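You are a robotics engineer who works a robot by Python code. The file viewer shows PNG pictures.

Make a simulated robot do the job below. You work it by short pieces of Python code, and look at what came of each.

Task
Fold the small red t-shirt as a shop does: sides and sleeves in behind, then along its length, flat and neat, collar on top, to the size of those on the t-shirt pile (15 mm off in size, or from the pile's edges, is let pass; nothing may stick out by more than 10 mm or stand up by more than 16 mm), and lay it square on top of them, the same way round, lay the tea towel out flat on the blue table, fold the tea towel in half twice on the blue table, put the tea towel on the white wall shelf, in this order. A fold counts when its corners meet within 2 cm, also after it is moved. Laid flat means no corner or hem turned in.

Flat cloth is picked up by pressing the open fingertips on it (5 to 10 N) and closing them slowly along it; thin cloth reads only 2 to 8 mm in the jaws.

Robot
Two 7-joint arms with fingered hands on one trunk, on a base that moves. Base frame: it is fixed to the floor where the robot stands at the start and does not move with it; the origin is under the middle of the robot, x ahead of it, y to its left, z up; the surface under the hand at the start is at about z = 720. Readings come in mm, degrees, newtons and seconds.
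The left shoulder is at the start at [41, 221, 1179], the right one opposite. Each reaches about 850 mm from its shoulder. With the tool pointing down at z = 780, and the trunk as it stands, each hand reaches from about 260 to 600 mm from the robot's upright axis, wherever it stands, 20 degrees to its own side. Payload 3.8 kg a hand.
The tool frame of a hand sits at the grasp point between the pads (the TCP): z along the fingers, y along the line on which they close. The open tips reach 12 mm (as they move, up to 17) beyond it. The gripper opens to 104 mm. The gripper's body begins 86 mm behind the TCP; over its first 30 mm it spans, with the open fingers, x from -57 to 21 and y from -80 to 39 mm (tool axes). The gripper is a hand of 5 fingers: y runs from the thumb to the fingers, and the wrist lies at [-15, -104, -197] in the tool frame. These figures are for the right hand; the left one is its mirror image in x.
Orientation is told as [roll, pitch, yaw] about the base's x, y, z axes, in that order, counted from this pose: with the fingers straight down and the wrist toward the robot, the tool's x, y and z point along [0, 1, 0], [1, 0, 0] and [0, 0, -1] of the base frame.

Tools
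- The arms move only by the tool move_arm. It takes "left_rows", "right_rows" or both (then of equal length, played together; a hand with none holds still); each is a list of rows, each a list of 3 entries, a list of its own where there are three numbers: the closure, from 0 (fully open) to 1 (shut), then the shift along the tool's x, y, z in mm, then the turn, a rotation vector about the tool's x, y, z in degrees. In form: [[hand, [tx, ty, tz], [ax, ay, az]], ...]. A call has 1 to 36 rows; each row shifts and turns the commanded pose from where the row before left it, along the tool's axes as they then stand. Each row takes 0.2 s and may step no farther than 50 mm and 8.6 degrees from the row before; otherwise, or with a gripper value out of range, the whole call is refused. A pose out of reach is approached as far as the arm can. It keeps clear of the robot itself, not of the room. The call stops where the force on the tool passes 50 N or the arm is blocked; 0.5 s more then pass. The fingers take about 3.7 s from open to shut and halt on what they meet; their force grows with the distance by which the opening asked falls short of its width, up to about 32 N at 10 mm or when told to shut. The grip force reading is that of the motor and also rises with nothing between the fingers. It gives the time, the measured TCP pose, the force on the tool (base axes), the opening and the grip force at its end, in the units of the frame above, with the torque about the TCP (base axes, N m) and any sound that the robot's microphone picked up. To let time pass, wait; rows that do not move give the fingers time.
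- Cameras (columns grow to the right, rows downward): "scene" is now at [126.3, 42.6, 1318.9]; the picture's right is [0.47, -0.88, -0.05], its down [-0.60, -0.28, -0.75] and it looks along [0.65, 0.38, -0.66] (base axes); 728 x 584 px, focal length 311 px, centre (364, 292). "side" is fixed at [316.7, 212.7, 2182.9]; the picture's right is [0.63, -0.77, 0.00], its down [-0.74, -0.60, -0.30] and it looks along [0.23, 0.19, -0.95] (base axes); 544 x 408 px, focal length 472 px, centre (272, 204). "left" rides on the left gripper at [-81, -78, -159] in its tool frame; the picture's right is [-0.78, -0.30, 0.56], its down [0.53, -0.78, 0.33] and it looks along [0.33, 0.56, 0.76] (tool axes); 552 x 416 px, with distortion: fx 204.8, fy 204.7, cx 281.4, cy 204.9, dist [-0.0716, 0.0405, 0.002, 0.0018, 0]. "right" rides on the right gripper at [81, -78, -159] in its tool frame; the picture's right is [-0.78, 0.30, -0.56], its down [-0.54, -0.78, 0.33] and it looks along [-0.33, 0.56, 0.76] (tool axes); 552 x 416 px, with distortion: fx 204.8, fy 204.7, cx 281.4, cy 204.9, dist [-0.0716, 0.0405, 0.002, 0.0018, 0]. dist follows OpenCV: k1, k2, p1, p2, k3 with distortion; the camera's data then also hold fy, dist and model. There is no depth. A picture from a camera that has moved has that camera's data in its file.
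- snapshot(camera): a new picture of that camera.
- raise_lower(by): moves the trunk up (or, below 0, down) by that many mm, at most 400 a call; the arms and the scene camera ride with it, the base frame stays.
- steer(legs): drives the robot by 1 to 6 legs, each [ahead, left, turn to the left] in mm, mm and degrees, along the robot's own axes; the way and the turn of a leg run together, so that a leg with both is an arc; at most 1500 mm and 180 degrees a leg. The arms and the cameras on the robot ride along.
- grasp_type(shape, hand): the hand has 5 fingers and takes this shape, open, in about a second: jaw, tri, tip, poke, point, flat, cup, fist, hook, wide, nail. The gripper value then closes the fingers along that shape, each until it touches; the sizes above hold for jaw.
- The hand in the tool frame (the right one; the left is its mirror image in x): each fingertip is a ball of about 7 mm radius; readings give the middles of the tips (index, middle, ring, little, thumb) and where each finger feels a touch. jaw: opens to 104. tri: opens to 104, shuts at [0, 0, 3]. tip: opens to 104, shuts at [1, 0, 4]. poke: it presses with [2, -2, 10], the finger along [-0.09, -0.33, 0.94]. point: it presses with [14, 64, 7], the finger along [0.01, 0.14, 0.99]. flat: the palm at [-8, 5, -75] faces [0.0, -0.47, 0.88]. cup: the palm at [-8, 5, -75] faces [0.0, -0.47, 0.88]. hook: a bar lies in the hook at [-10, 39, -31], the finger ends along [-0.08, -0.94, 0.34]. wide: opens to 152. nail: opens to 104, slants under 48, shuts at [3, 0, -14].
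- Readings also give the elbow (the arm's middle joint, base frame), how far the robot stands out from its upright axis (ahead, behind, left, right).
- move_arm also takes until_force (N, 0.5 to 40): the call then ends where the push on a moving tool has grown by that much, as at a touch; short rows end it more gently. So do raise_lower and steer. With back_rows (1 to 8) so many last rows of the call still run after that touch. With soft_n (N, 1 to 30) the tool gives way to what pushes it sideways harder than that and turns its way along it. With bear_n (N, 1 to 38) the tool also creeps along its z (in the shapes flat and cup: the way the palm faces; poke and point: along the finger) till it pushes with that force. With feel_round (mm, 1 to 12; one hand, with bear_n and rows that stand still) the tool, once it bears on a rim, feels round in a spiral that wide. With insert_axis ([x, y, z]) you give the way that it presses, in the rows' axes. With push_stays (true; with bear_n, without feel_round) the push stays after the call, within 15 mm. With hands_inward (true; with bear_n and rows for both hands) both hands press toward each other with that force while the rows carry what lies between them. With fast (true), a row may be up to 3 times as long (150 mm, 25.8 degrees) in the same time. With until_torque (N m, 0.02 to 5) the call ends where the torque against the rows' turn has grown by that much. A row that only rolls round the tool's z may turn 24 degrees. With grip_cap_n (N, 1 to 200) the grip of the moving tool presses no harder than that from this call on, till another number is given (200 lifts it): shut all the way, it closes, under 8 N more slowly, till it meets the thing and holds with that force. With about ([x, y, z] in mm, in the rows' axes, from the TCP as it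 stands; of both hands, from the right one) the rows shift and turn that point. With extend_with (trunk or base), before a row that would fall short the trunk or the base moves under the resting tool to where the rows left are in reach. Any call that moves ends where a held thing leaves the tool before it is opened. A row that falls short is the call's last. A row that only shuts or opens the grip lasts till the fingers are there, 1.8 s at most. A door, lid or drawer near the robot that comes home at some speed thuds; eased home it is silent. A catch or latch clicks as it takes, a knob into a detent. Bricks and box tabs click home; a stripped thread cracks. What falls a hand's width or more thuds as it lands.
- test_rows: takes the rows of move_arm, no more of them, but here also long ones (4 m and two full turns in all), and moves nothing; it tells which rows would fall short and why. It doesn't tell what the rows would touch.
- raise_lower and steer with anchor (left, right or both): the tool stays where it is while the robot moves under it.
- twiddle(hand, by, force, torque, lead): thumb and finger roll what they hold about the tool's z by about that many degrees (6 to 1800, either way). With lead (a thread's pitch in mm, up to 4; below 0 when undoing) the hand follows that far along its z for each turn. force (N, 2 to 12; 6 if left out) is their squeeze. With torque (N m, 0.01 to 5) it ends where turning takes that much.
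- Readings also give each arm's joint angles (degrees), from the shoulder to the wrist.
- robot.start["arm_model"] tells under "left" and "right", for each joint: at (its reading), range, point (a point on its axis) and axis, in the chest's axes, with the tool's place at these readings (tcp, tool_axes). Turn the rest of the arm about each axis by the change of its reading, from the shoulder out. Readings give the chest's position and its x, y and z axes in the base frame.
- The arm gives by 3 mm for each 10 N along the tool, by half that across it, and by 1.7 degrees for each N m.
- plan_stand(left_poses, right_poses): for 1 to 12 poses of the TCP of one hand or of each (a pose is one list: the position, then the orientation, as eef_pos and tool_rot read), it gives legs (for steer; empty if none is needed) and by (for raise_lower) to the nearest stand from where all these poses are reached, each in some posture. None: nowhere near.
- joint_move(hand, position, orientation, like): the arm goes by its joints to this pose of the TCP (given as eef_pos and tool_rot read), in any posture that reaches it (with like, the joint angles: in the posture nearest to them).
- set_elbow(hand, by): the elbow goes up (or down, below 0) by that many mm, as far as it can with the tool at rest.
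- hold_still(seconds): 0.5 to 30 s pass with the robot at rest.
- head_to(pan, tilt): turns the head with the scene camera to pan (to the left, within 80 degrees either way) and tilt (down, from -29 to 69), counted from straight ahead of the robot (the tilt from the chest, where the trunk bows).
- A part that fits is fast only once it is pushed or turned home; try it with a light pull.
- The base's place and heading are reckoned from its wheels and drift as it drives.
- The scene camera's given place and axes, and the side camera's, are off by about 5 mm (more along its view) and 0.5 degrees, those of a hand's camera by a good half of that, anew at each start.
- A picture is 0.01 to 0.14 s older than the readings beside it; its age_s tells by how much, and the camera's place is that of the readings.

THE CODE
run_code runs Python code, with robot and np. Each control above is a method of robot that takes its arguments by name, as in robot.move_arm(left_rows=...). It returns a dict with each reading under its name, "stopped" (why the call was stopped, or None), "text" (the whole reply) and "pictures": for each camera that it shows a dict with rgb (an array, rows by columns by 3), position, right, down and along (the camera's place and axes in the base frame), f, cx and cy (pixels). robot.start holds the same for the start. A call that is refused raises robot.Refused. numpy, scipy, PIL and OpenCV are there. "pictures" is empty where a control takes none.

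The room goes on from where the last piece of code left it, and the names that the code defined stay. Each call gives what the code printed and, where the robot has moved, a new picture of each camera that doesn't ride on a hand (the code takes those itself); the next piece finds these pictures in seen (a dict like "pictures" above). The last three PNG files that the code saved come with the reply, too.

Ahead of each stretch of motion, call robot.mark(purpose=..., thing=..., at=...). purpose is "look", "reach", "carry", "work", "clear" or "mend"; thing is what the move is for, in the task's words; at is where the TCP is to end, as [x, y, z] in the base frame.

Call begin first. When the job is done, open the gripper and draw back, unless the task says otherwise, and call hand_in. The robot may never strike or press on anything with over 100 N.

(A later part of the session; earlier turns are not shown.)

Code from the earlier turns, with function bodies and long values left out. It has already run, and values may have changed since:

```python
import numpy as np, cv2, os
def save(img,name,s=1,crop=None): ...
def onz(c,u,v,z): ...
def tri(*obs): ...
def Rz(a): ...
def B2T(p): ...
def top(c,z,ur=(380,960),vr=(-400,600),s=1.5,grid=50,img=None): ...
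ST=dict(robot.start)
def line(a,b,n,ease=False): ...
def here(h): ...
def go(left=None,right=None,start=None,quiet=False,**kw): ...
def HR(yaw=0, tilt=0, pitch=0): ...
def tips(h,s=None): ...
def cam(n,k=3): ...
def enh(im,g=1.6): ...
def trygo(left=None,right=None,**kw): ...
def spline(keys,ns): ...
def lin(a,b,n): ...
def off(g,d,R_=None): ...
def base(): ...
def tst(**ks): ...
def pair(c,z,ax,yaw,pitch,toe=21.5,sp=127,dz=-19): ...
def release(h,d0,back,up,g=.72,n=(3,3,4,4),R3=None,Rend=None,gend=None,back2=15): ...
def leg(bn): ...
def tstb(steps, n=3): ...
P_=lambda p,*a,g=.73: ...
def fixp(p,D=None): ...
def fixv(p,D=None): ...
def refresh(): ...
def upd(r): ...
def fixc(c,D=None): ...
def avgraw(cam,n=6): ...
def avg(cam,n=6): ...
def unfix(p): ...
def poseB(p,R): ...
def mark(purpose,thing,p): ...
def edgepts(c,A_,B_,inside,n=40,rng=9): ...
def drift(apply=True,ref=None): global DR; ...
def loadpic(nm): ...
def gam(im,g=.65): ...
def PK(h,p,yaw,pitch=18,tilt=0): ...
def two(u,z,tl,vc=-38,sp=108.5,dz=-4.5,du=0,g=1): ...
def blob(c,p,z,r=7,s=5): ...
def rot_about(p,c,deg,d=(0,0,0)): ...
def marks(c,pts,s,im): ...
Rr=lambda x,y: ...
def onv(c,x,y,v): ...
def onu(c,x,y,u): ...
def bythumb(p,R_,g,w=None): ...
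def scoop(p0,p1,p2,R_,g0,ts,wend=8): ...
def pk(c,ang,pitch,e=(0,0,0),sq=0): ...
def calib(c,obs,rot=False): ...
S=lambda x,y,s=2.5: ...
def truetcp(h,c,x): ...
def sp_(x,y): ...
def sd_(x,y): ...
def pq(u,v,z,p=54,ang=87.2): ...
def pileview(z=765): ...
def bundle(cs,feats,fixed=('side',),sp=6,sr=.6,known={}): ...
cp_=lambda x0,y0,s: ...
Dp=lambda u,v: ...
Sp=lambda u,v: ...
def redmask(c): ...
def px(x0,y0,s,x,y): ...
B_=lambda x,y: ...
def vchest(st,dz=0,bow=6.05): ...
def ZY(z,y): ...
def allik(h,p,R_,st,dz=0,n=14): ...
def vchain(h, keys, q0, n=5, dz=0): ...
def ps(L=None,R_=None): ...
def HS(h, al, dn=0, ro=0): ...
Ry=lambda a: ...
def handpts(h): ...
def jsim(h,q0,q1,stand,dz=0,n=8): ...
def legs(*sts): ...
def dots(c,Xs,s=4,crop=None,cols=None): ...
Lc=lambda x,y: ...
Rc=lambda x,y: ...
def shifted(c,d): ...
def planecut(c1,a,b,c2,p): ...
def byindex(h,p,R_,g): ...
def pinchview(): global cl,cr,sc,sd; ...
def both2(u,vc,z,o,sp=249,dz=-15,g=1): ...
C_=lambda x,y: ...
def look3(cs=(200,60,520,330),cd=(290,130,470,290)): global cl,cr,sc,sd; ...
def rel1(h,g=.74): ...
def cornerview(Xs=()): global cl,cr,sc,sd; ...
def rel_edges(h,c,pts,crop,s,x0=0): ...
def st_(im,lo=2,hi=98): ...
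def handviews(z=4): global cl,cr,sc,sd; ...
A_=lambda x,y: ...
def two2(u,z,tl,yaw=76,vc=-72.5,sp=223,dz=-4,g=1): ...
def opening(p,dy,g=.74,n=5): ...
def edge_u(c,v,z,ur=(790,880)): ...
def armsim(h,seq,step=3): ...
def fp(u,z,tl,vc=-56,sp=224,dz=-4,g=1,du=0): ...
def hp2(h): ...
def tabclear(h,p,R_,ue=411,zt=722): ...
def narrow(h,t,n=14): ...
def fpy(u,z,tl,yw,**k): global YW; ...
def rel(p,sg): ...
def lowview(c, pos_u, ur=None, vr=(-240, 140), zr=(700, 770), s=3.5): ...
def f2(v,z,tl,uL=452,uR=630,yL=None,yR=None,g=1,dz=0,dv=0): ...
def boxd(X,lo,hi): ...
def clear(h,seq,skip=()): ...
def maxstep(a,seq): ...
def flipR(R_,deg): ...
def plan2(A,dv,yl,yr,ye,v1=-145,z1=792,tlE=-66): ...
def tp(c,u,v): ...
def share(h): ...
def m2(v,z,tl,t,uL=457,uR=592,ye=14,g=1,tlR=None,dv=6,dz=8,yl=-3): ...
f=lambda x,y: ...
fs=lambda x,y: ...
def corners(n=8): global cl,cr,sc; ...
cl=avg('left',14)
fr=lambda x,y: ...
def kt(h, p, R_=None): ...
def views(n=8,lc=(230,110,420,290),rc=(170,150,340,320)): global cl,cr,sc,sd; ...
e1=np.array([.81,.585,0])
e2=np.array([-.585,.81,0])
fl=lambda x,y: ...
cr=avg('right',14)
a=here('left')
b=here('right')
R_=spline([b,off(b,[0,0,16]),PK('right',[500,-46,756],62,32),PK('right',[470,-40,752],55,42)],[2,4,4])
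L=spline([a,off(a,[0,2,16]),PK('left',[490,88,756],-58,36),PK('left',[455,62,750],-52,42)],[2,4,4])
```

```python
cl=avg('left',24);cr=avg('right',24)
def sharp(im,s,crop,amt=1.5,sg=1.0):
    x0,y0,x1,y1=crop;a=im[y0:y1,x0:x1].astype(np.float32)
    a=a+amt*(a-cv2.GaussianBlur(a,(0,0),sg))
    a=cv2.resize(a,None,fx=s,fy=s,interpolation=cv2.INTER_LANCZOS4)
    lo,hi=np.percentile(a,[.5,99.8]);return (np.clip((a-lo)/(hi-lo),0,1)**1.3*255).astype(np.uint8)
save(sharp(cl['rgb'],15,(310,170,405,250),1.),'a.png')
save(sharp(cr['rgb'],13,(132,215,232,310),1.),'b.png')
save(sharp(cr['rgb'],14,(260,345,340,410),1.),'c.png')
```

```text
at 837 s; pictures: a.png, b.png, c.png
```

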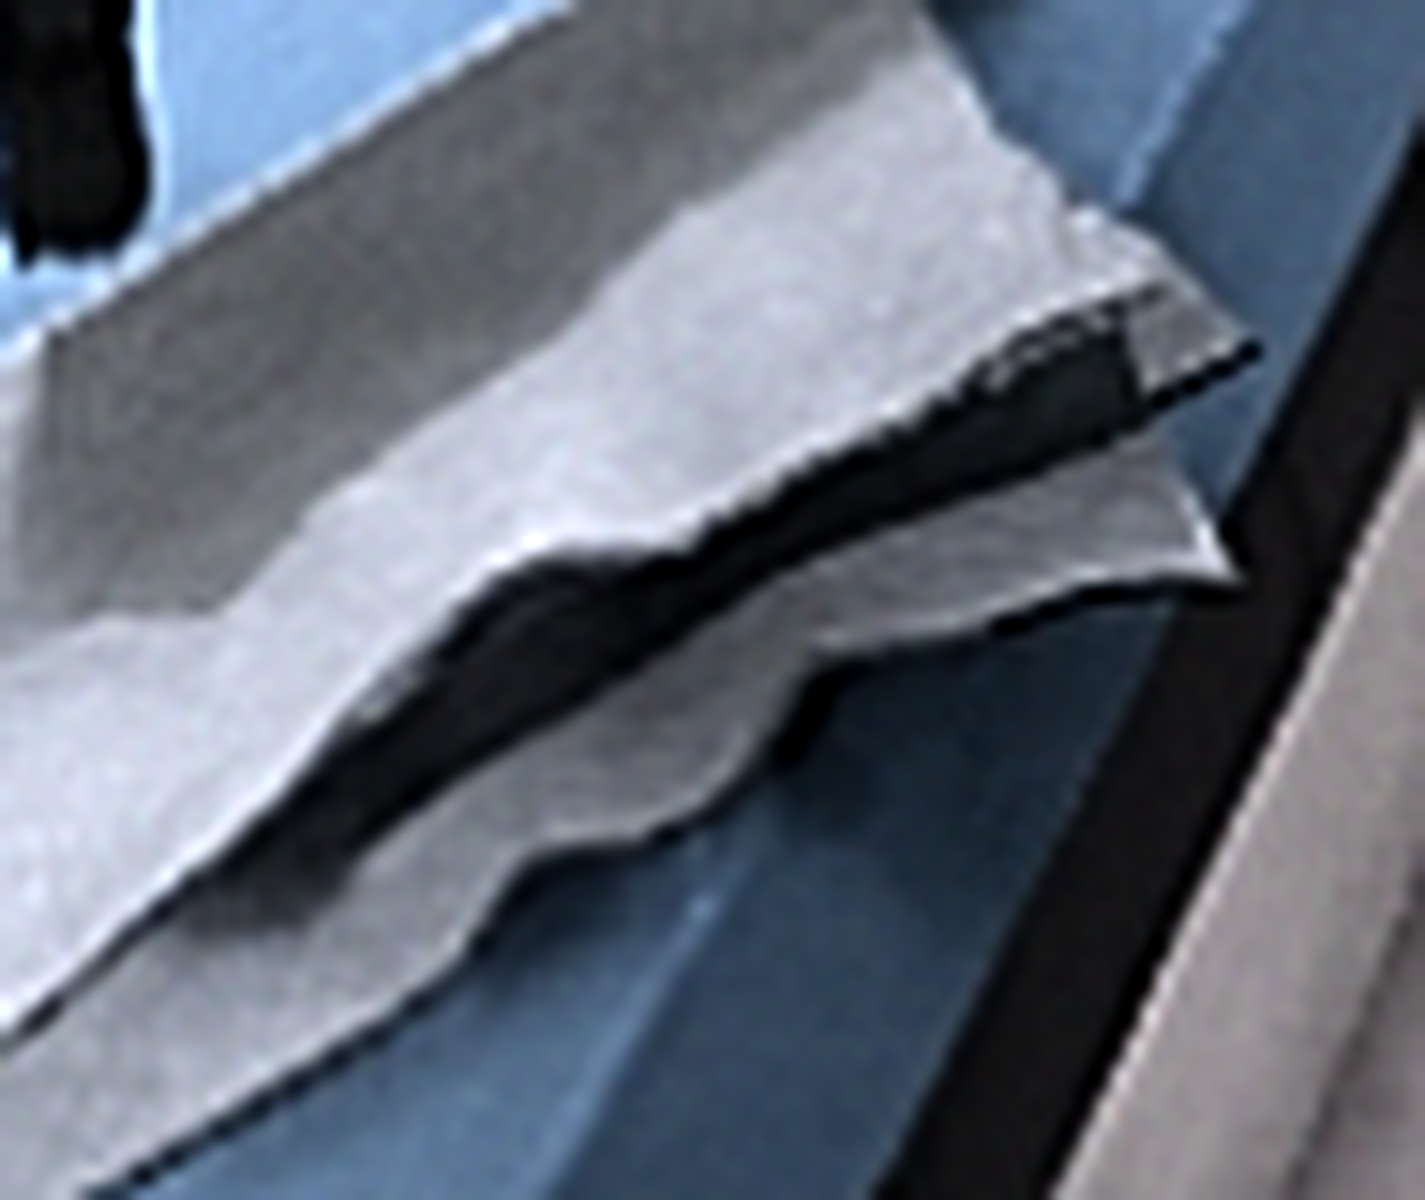

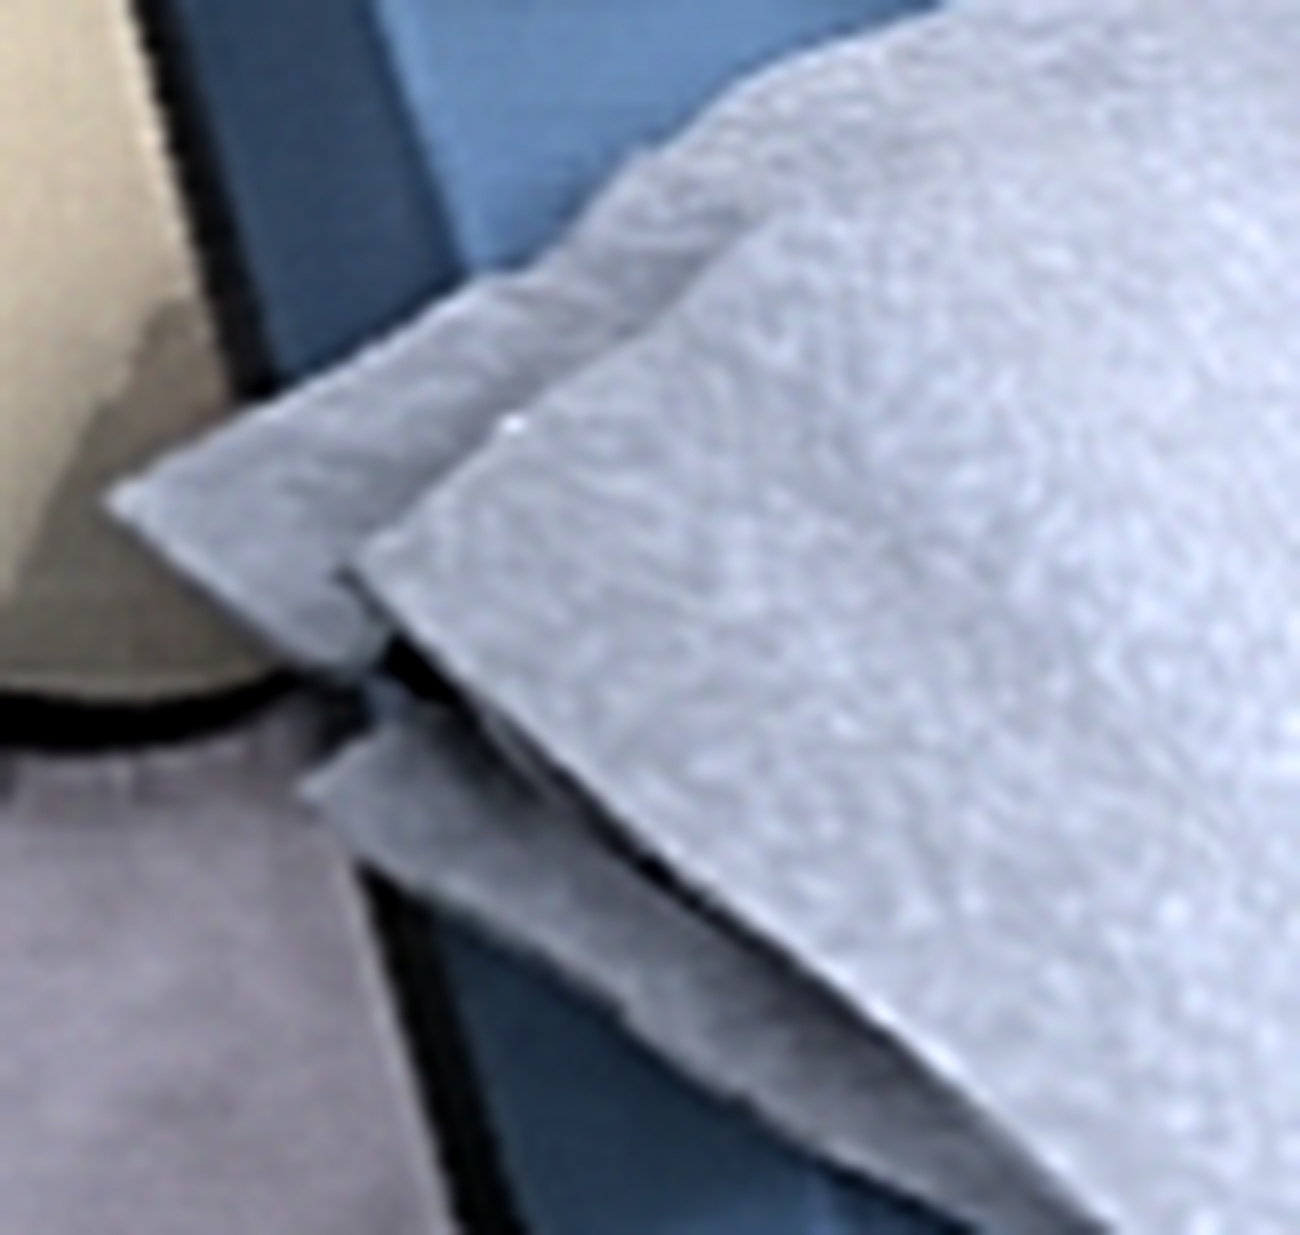

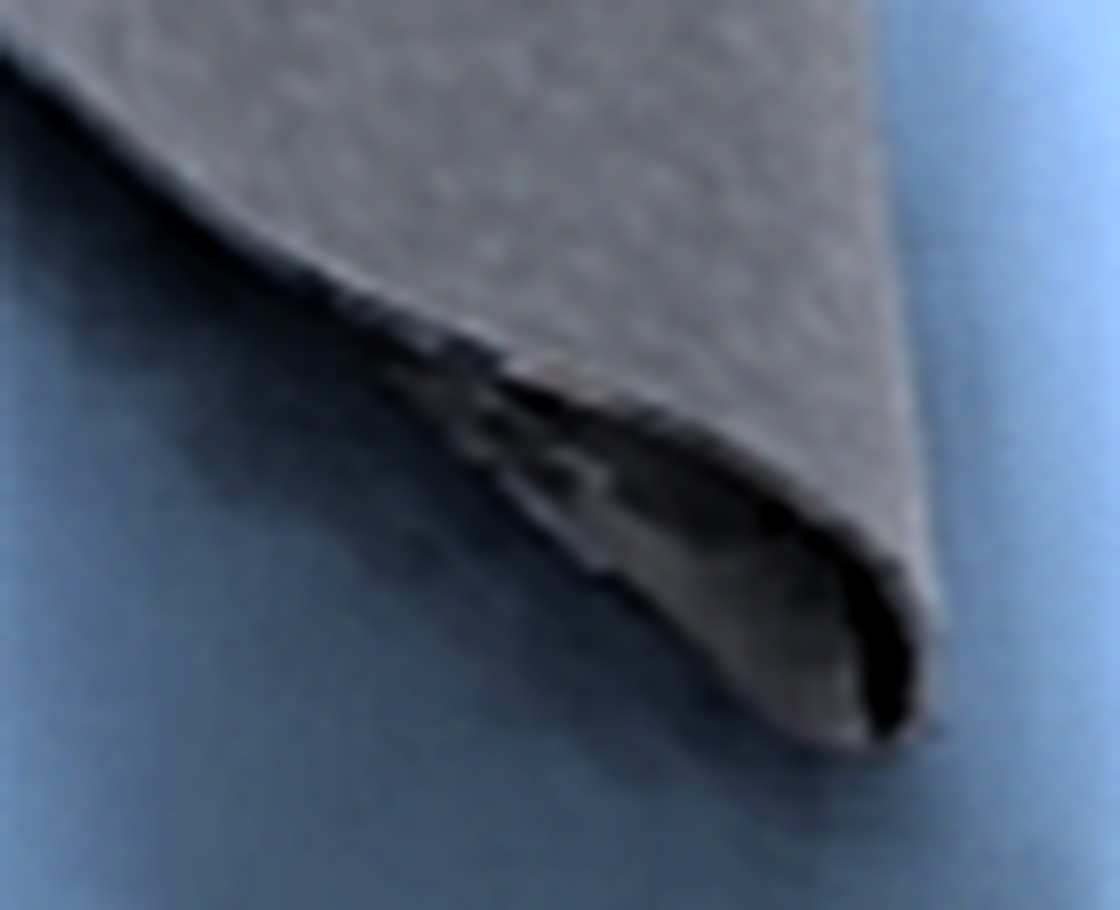

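```python
fl=lambda x,y:(cl,*px(310,170,15,x,y));fr=lambda x,y:(cr,*px(132,215,13,x,y))
E=lambda X:np.array([X@e1,X@e2,X[2]]).round(1)
for n,a,b in [('L3',(1240,580),(105,500)),('L4',(1170,280),(355,560)),('L2',(1262,345),(300,795)),('k1',(820,645),(485,285)),('k2',(530,850),(650,155))]:
    X,e=tri(fl(*a),fr(*b));X=B2T(X);print(n,X.round(1),E(X),e)
fc=lambda x,y:(cr,*px(260,345,14,x,y))
for p in [(890,750),(600,570),(480,460),(400,380)]:
    X=B2T(onz(*fc(*p),721));print(p,X.round(0),E(X))
X,e=tri(fc(930,650),(cl,*px(230,110,6,803,300)));X=B2T(X);print('loop',X,E(X),e)
save(enh(top(cr,724,(370,520),(-170,20),7,10),1.2),'a.png')
```

```text
L3 [387.5 -13.3 716.6] [ 306.1 -237.5  716.6] [6.8, 6.8]
L4 [390.9 -29.6 729.6] [ 299.3 -252.6  729.6] [6.5, 6.5]
L2 [391.6 -36.1 719.7] [ 296.  -258.3  719.7] [6.7, 6.7]
k1 [407.8  -1.  725.1] [ 329.7 -239.4  725.1] [7.0, 7.0]
k2 [423.9  15.7 724.6] [ 352.5 -235.3  724.6] [6.6, 6.6]
(890, 750) [ 466. -148.  721.] [ 290.8 -392.9  721. ]
(600, 570) [ 454. -136.  721.] [ 288.7 -375.5  721. ]
(480, 460) [ 451. -129.  721.] [ 289.4 -368.4  721. ]
(400, 380) [ 449. -125.  721.] [ 290.3 -363.5  721. ]
loop [ 471.49321705 -146.14871289  729.8       ] [ 296.4 -394.2  729.8] [6.5, 6.5]
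at 837 s; pictures: a.png
```

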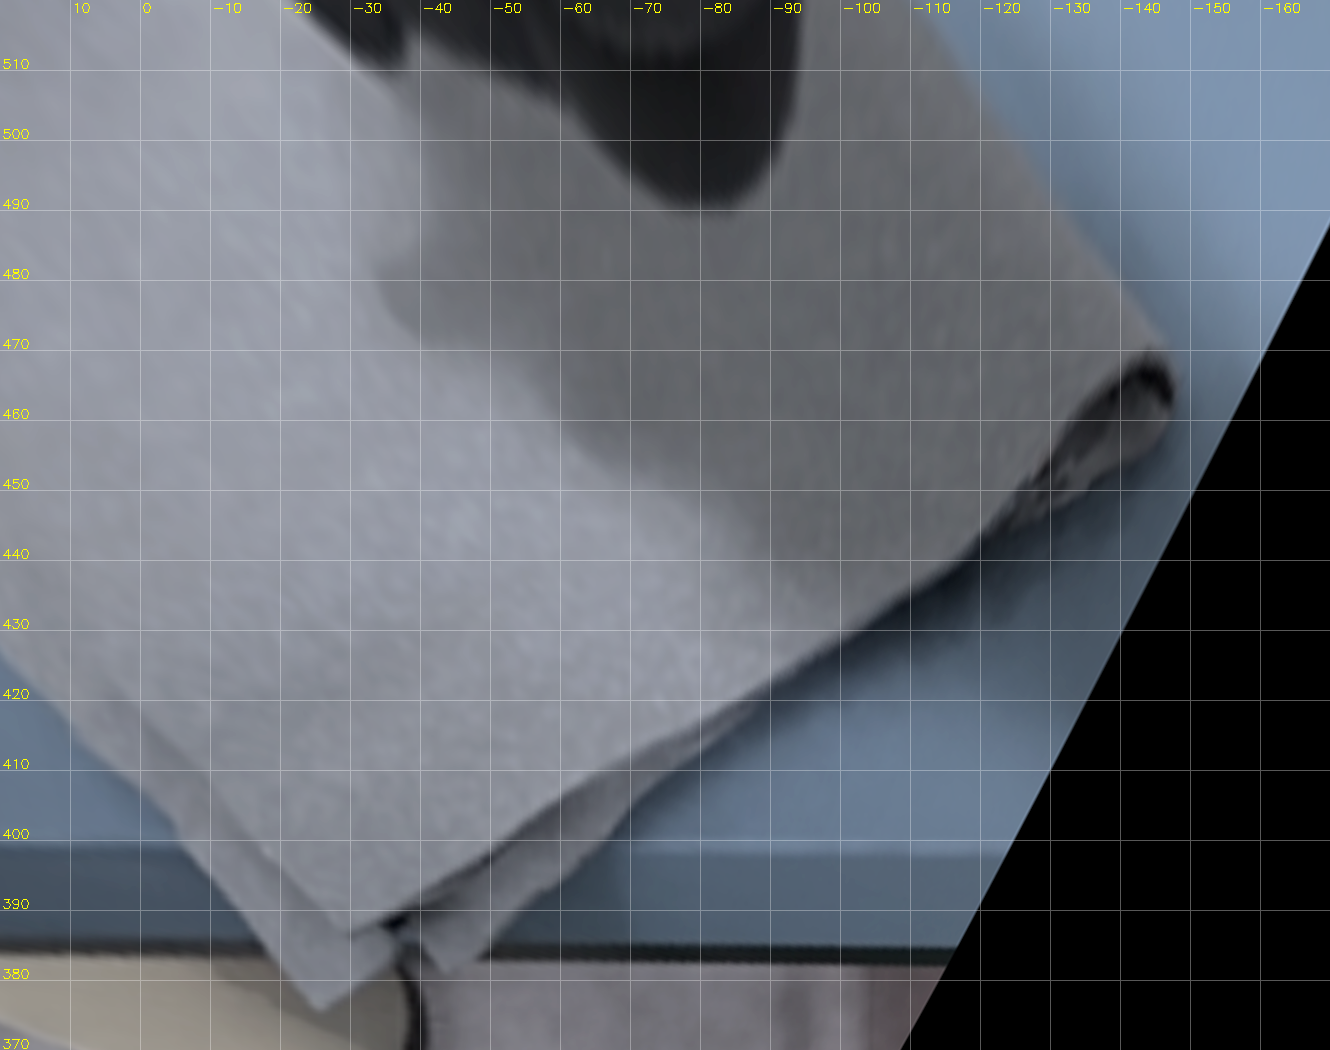

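```python
def fr2(C,ang,d,n,z): 
    a=np.radians(ang);return np.array([C[0]+d*np.cos(a)+n*np.sin(a),C[1]+d*np.sin(a)-n*np.cos(a),z])
C0=np.array([391,-28.]);C1=np.array([445,-62.])
a=here('left');b=here('right')
A0=fr2(C0,40.5,42,85,726.5)+[0,-1,0];B0=fr2(C0,40.5,182,48,732.5)+[0,3,0];print(A0,B0)
RR_=HR(52,0,32);RL_=HR(-62,0,32)
R_=spline([b,kt('right',A0+[0,2,16],RR_),kt('right',A0,RR_)],[6,3])
L=spline([a,kt('left',B0+[-8,2,22],RL_),kt('left',B0,RL_)],[6,3])
print(clear('left',L),clear('right',R_),maxstep(a,L),maxstep(b,R_))
mark('reach','tea towel: slide the pack square to the edge',R_[-1][0])
r=trygo(L,R_)
print(tips('left')[0].round(1),tips('right')[0].round(1))
```

```text
[478.14013466 -66.35768905 726.5       ] [560.56739206  56.70005845 732.5       ]
{'table': (-1, 8, 1)} {'wood': (76, 8, 11), 'table': (-7, 8, 1)} (np.float64(21.9), np.float64(2.3)) (np.float64(6.6), np.float64(1.7))
t 839.2 stopped None
  left T [563.5  59.4 735.1] rpyT [ -0.1 -32.2 -62. ] F [ 0.4 -0.7  1.3] w 0.0 gf 0.1 q [ 46.  46. -85.  94.   6.   8.  42.] elb [ 309.  460. 1011.]
  right T [480.9 -68.2 729.2] rpyT [ -0.1 -32.2  52.3] F [-0.2  0.5  0.7] w 0.0 gf 0.1 q [  1.  62. -48. 110.  14.  10.  22.] elb [ 178. -419. 1026.]
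[561.6  56.6 732.6] [478.9 -65.3 726.3]
at 839 s; pictures: scene, side
```

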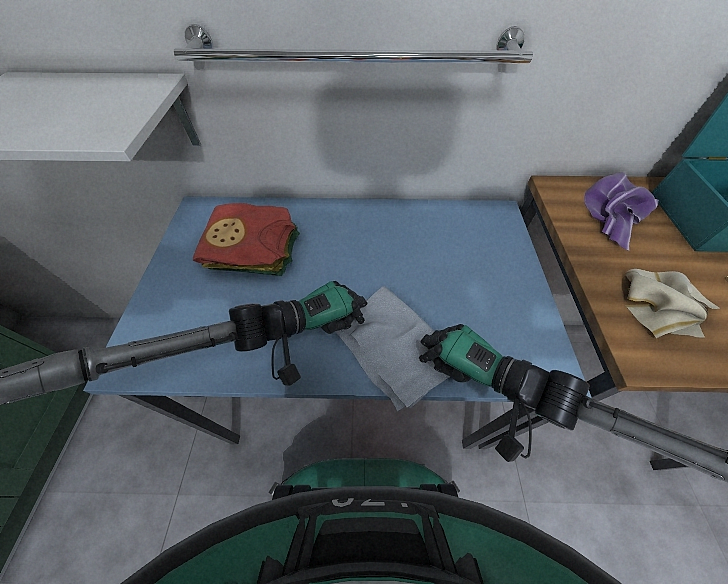

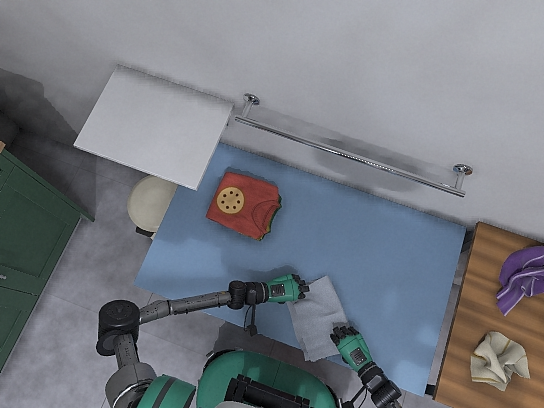

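```python
a0=here('left');b0=here('right');tA=tips('right')[0];tB=tips('left')[0]
tl=a0[1].T@(tB-a0[0]);tr=b0[1].T@(tA-b0[0])
def rig(t,dz=(0,0)):
    C=C0+(C1-C0)*min(1,t*1.15);Rm=Rz(np.radians(49.5*t));o=np.r_[C0,0];c=np.r_[C,0]
    RL_=HR(-62+20*t,0,32);RR_=HR(52+18*t,0,32)
    return (c+Rm@(tB-o)-RL_@tl+[0,0,dz[0]],RL_,0.),(c+Rm@(tA-o)-RR_@tr+[0,0,dz[1]],RR_,0.)
P=[rig(t,(-1,-1.5)) for t in np.linspace(0,1,21)]
print(tst(left=[p[0] for p in P],right=[p[1] for p in P]))
print(P[-1][0][0].round(0),P[-1][1][0].round(0))
mark('work','tea towel: slide the pack square to the edge',P[-1][1][0])
Q=[P[0]]*2+P[1:11]
go([p[0] for p in Q],[p[1] for p in Q],bear_n=3)
sc=cam('scene',6);sd=cam('side',6)
save(np.hstack([enh(top(c,728,(380,680),(-160,190),2.5,20),1.2) for c in (sc,sd)]),'b.png')
```

```text
every row is in reach
[492. 126. 734.] [533. -22. 728.]
t 842.1 stopped None
  left T [542.6 103.3 733.6] rpyT [ -0.3 -32.1 -51.9] F [ 1.3 -1.9  6.5] w 0.0 gf 0.1 q [ 23.  51. -63. 103.   5.   2.  35.] elb [236. 482. 992.]
  right T [519.5 -48.4 729.1] rpyT [ -0.1 -32.   60.6] F [-0.5  0.7  0.3] w 0.0 gf 0.0 q [ 31.  61. -74. 102.   6.  15.  37.] elb [ 249. -411. 1035.]
at 842 s; pictures: scene, side, b.png
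```

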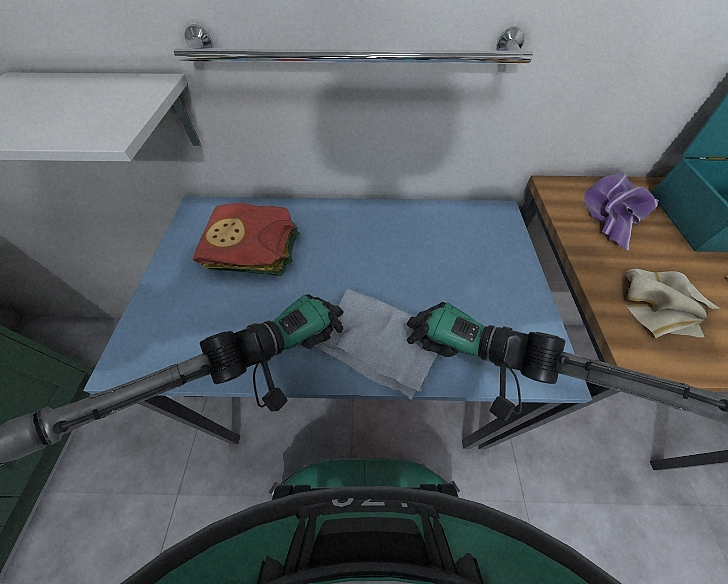

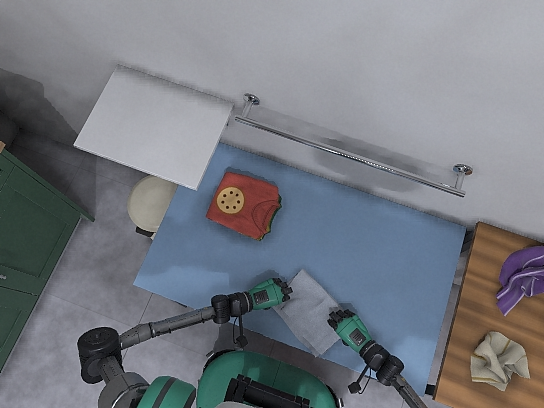

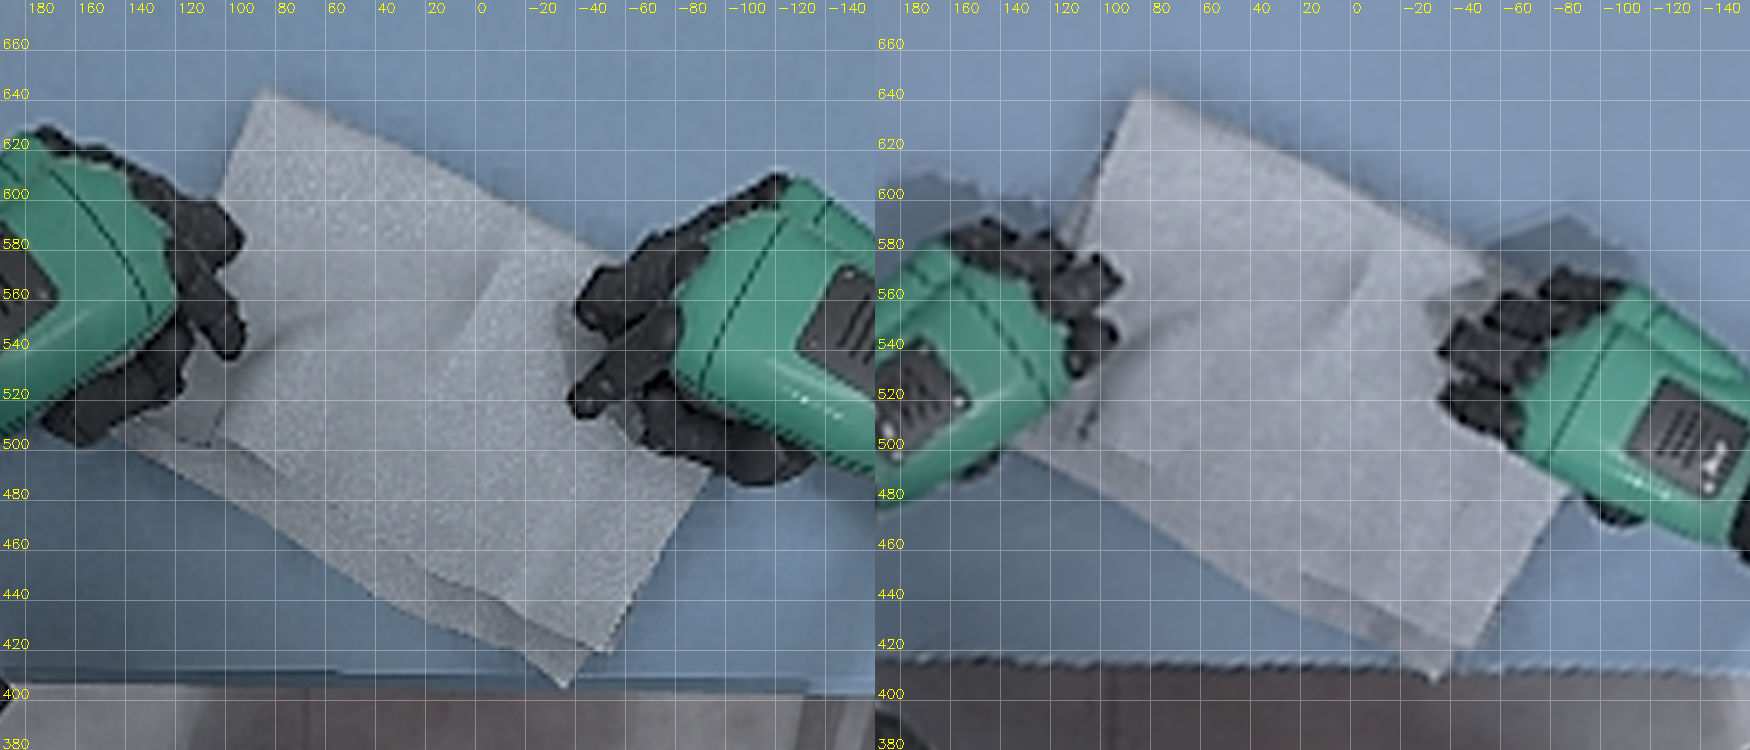

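```python
zl=here('left')[0][2]+.3;zr=here('right')[0][2]-2.5
Q=[]
for t in np.linspace(.5,1,11):
    l_,r_=rig(t);s=(t-.5)*2
    Q.append(((np.r_[l_[0][:2]+[0,3*s],zl],l_[1],0.),(np.r_[r_[0][:2],zr],r_[1],0.)))
go([p[0] for p in Q],[p[1] for p in Q],bear_n=3)
print(tips('left')[0].round(1),tips('right')[0].round(1))
sc=cam('scene',8);sd=cam('side',8);cl=avg('left',10);cr=avg('right',10)
save(np.hstack([enh(top(c,728,(390,640),(-140,210),2.5,20),1.2) for c in (sc,sd)]),'b.png')
save(gam(enh(cr['rgb'])),'c.png',2.5);save(gam(enh(cl['rgb'])),'a.png',2.5)
```

```text
t 844.7 stopped None
  left T [493.9 128.5 733.4] rpyT [  0.4 -32.  -42.2] F [ 2.7 -1.1  8.9] w 0.0 gf 0.2 q [ -9.  46. -36. 114.  -3.  -4.  28.] elb [131. 470. 970.]
  right T [532.2 -21.2 728.6] rpyT [  0.1 -32.   70.1] F [-0.3 -0.3  1.4] w 0.0 gf 0.0 q [ 47.  55. -88.  94.  -3.  22.  48.] elb [ 297. -394. 1040.]
[493.8 126.5 731. ] [530.9 -18.5 726.3]
at 845 s; pictures: scene, side, b.png, c.png, a.png
```

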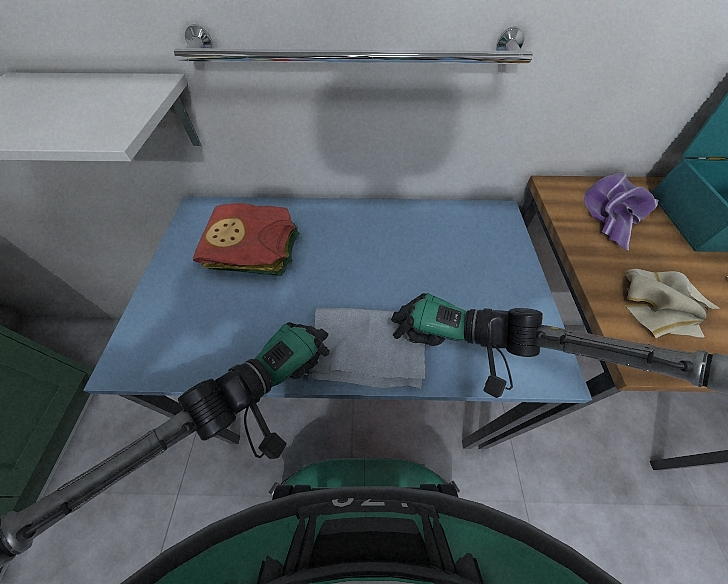

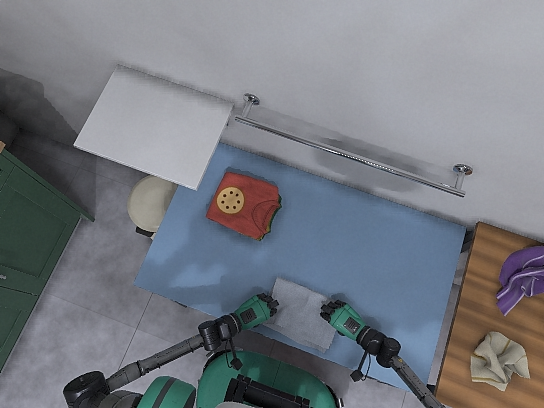

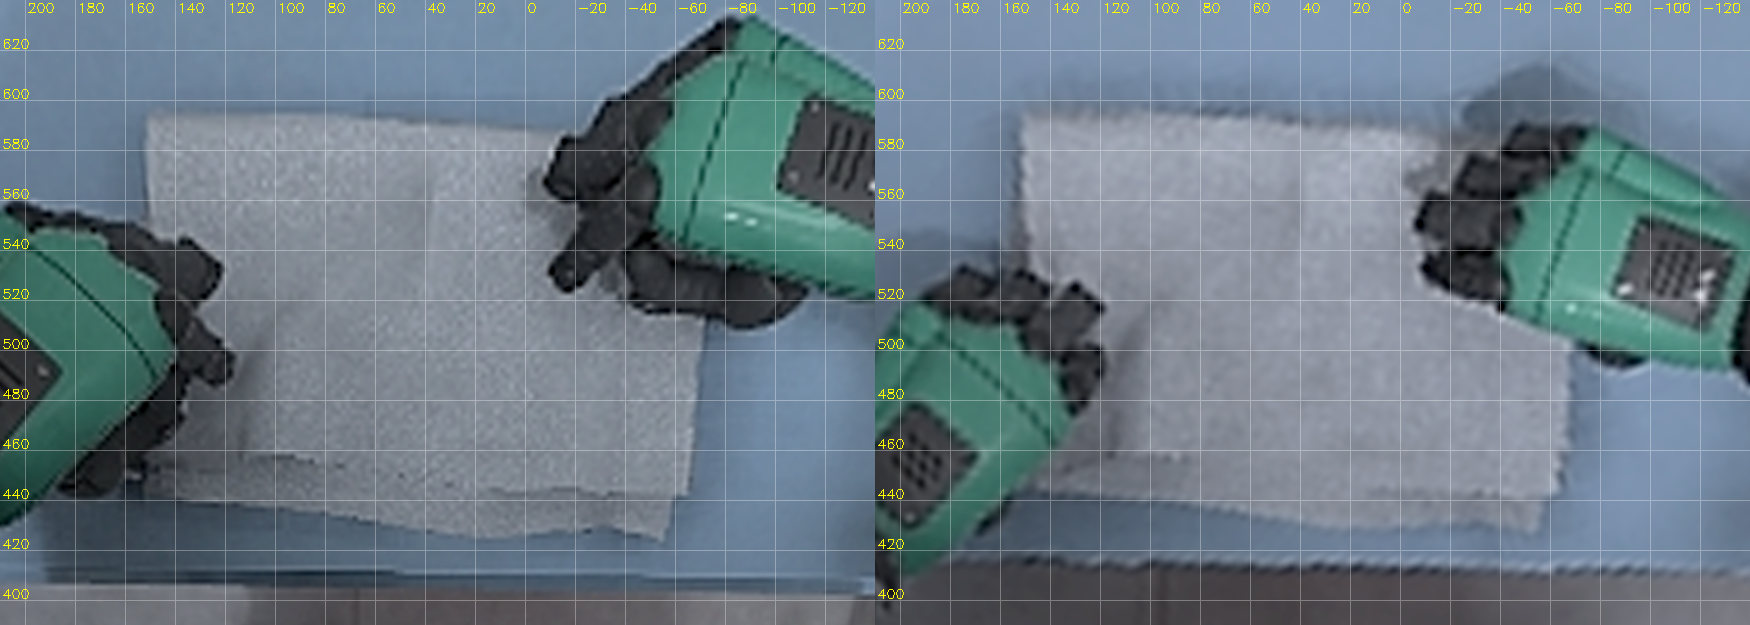

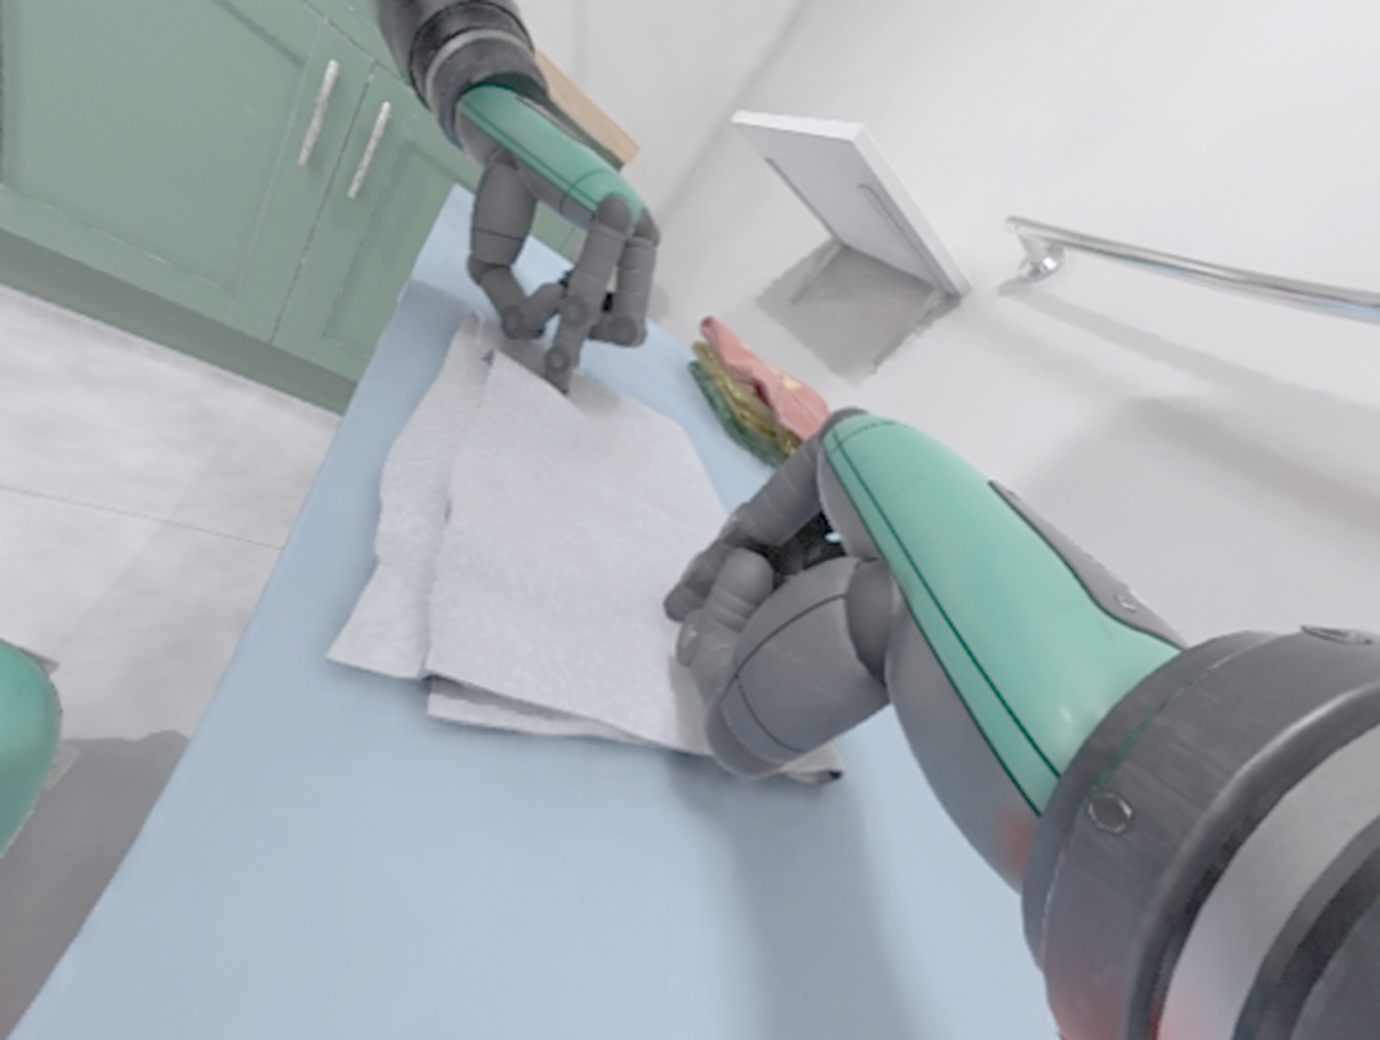

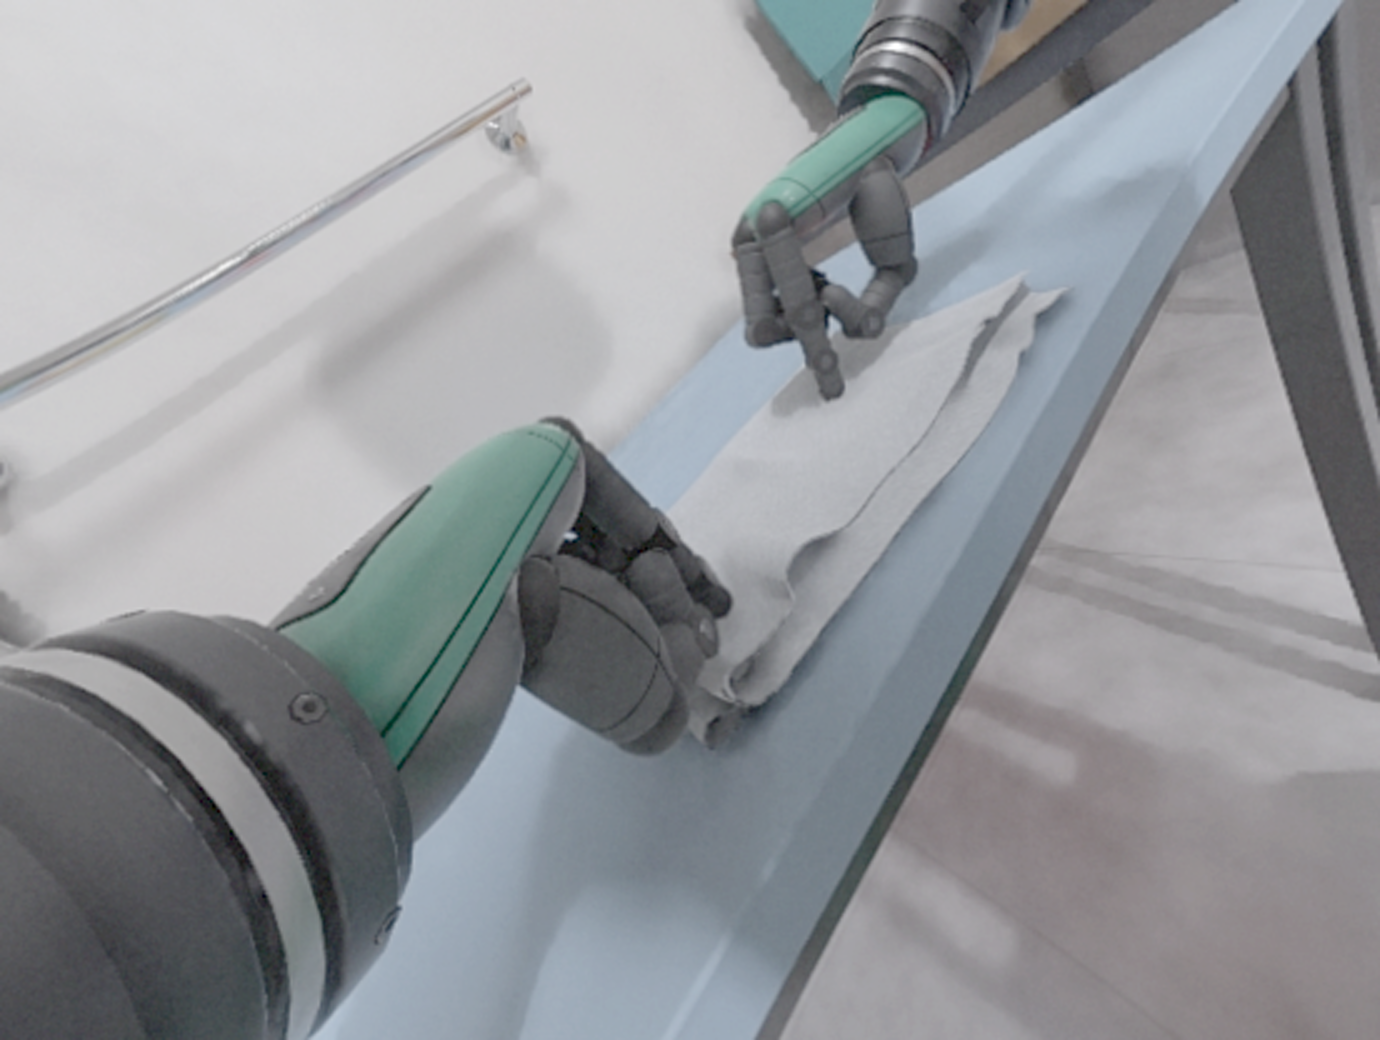

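```python
cr=avg('right',24);cl=avg('left',12)
save(sharp(cr['rgb'],11,(122,215,272,315),.8),'a.png')
save(enh(top(cr,724,(410,520),(-90,20),9,10),1.2),'b.png')
save(sharp(cl['rgb'],10,(265,200,365,310),.8),'c.png')
print(B2T(cr['position']).round(0))
```

```text
[ 405. -137.  822.]
at 845 s; pictures: a.png, b.png, c.png
```

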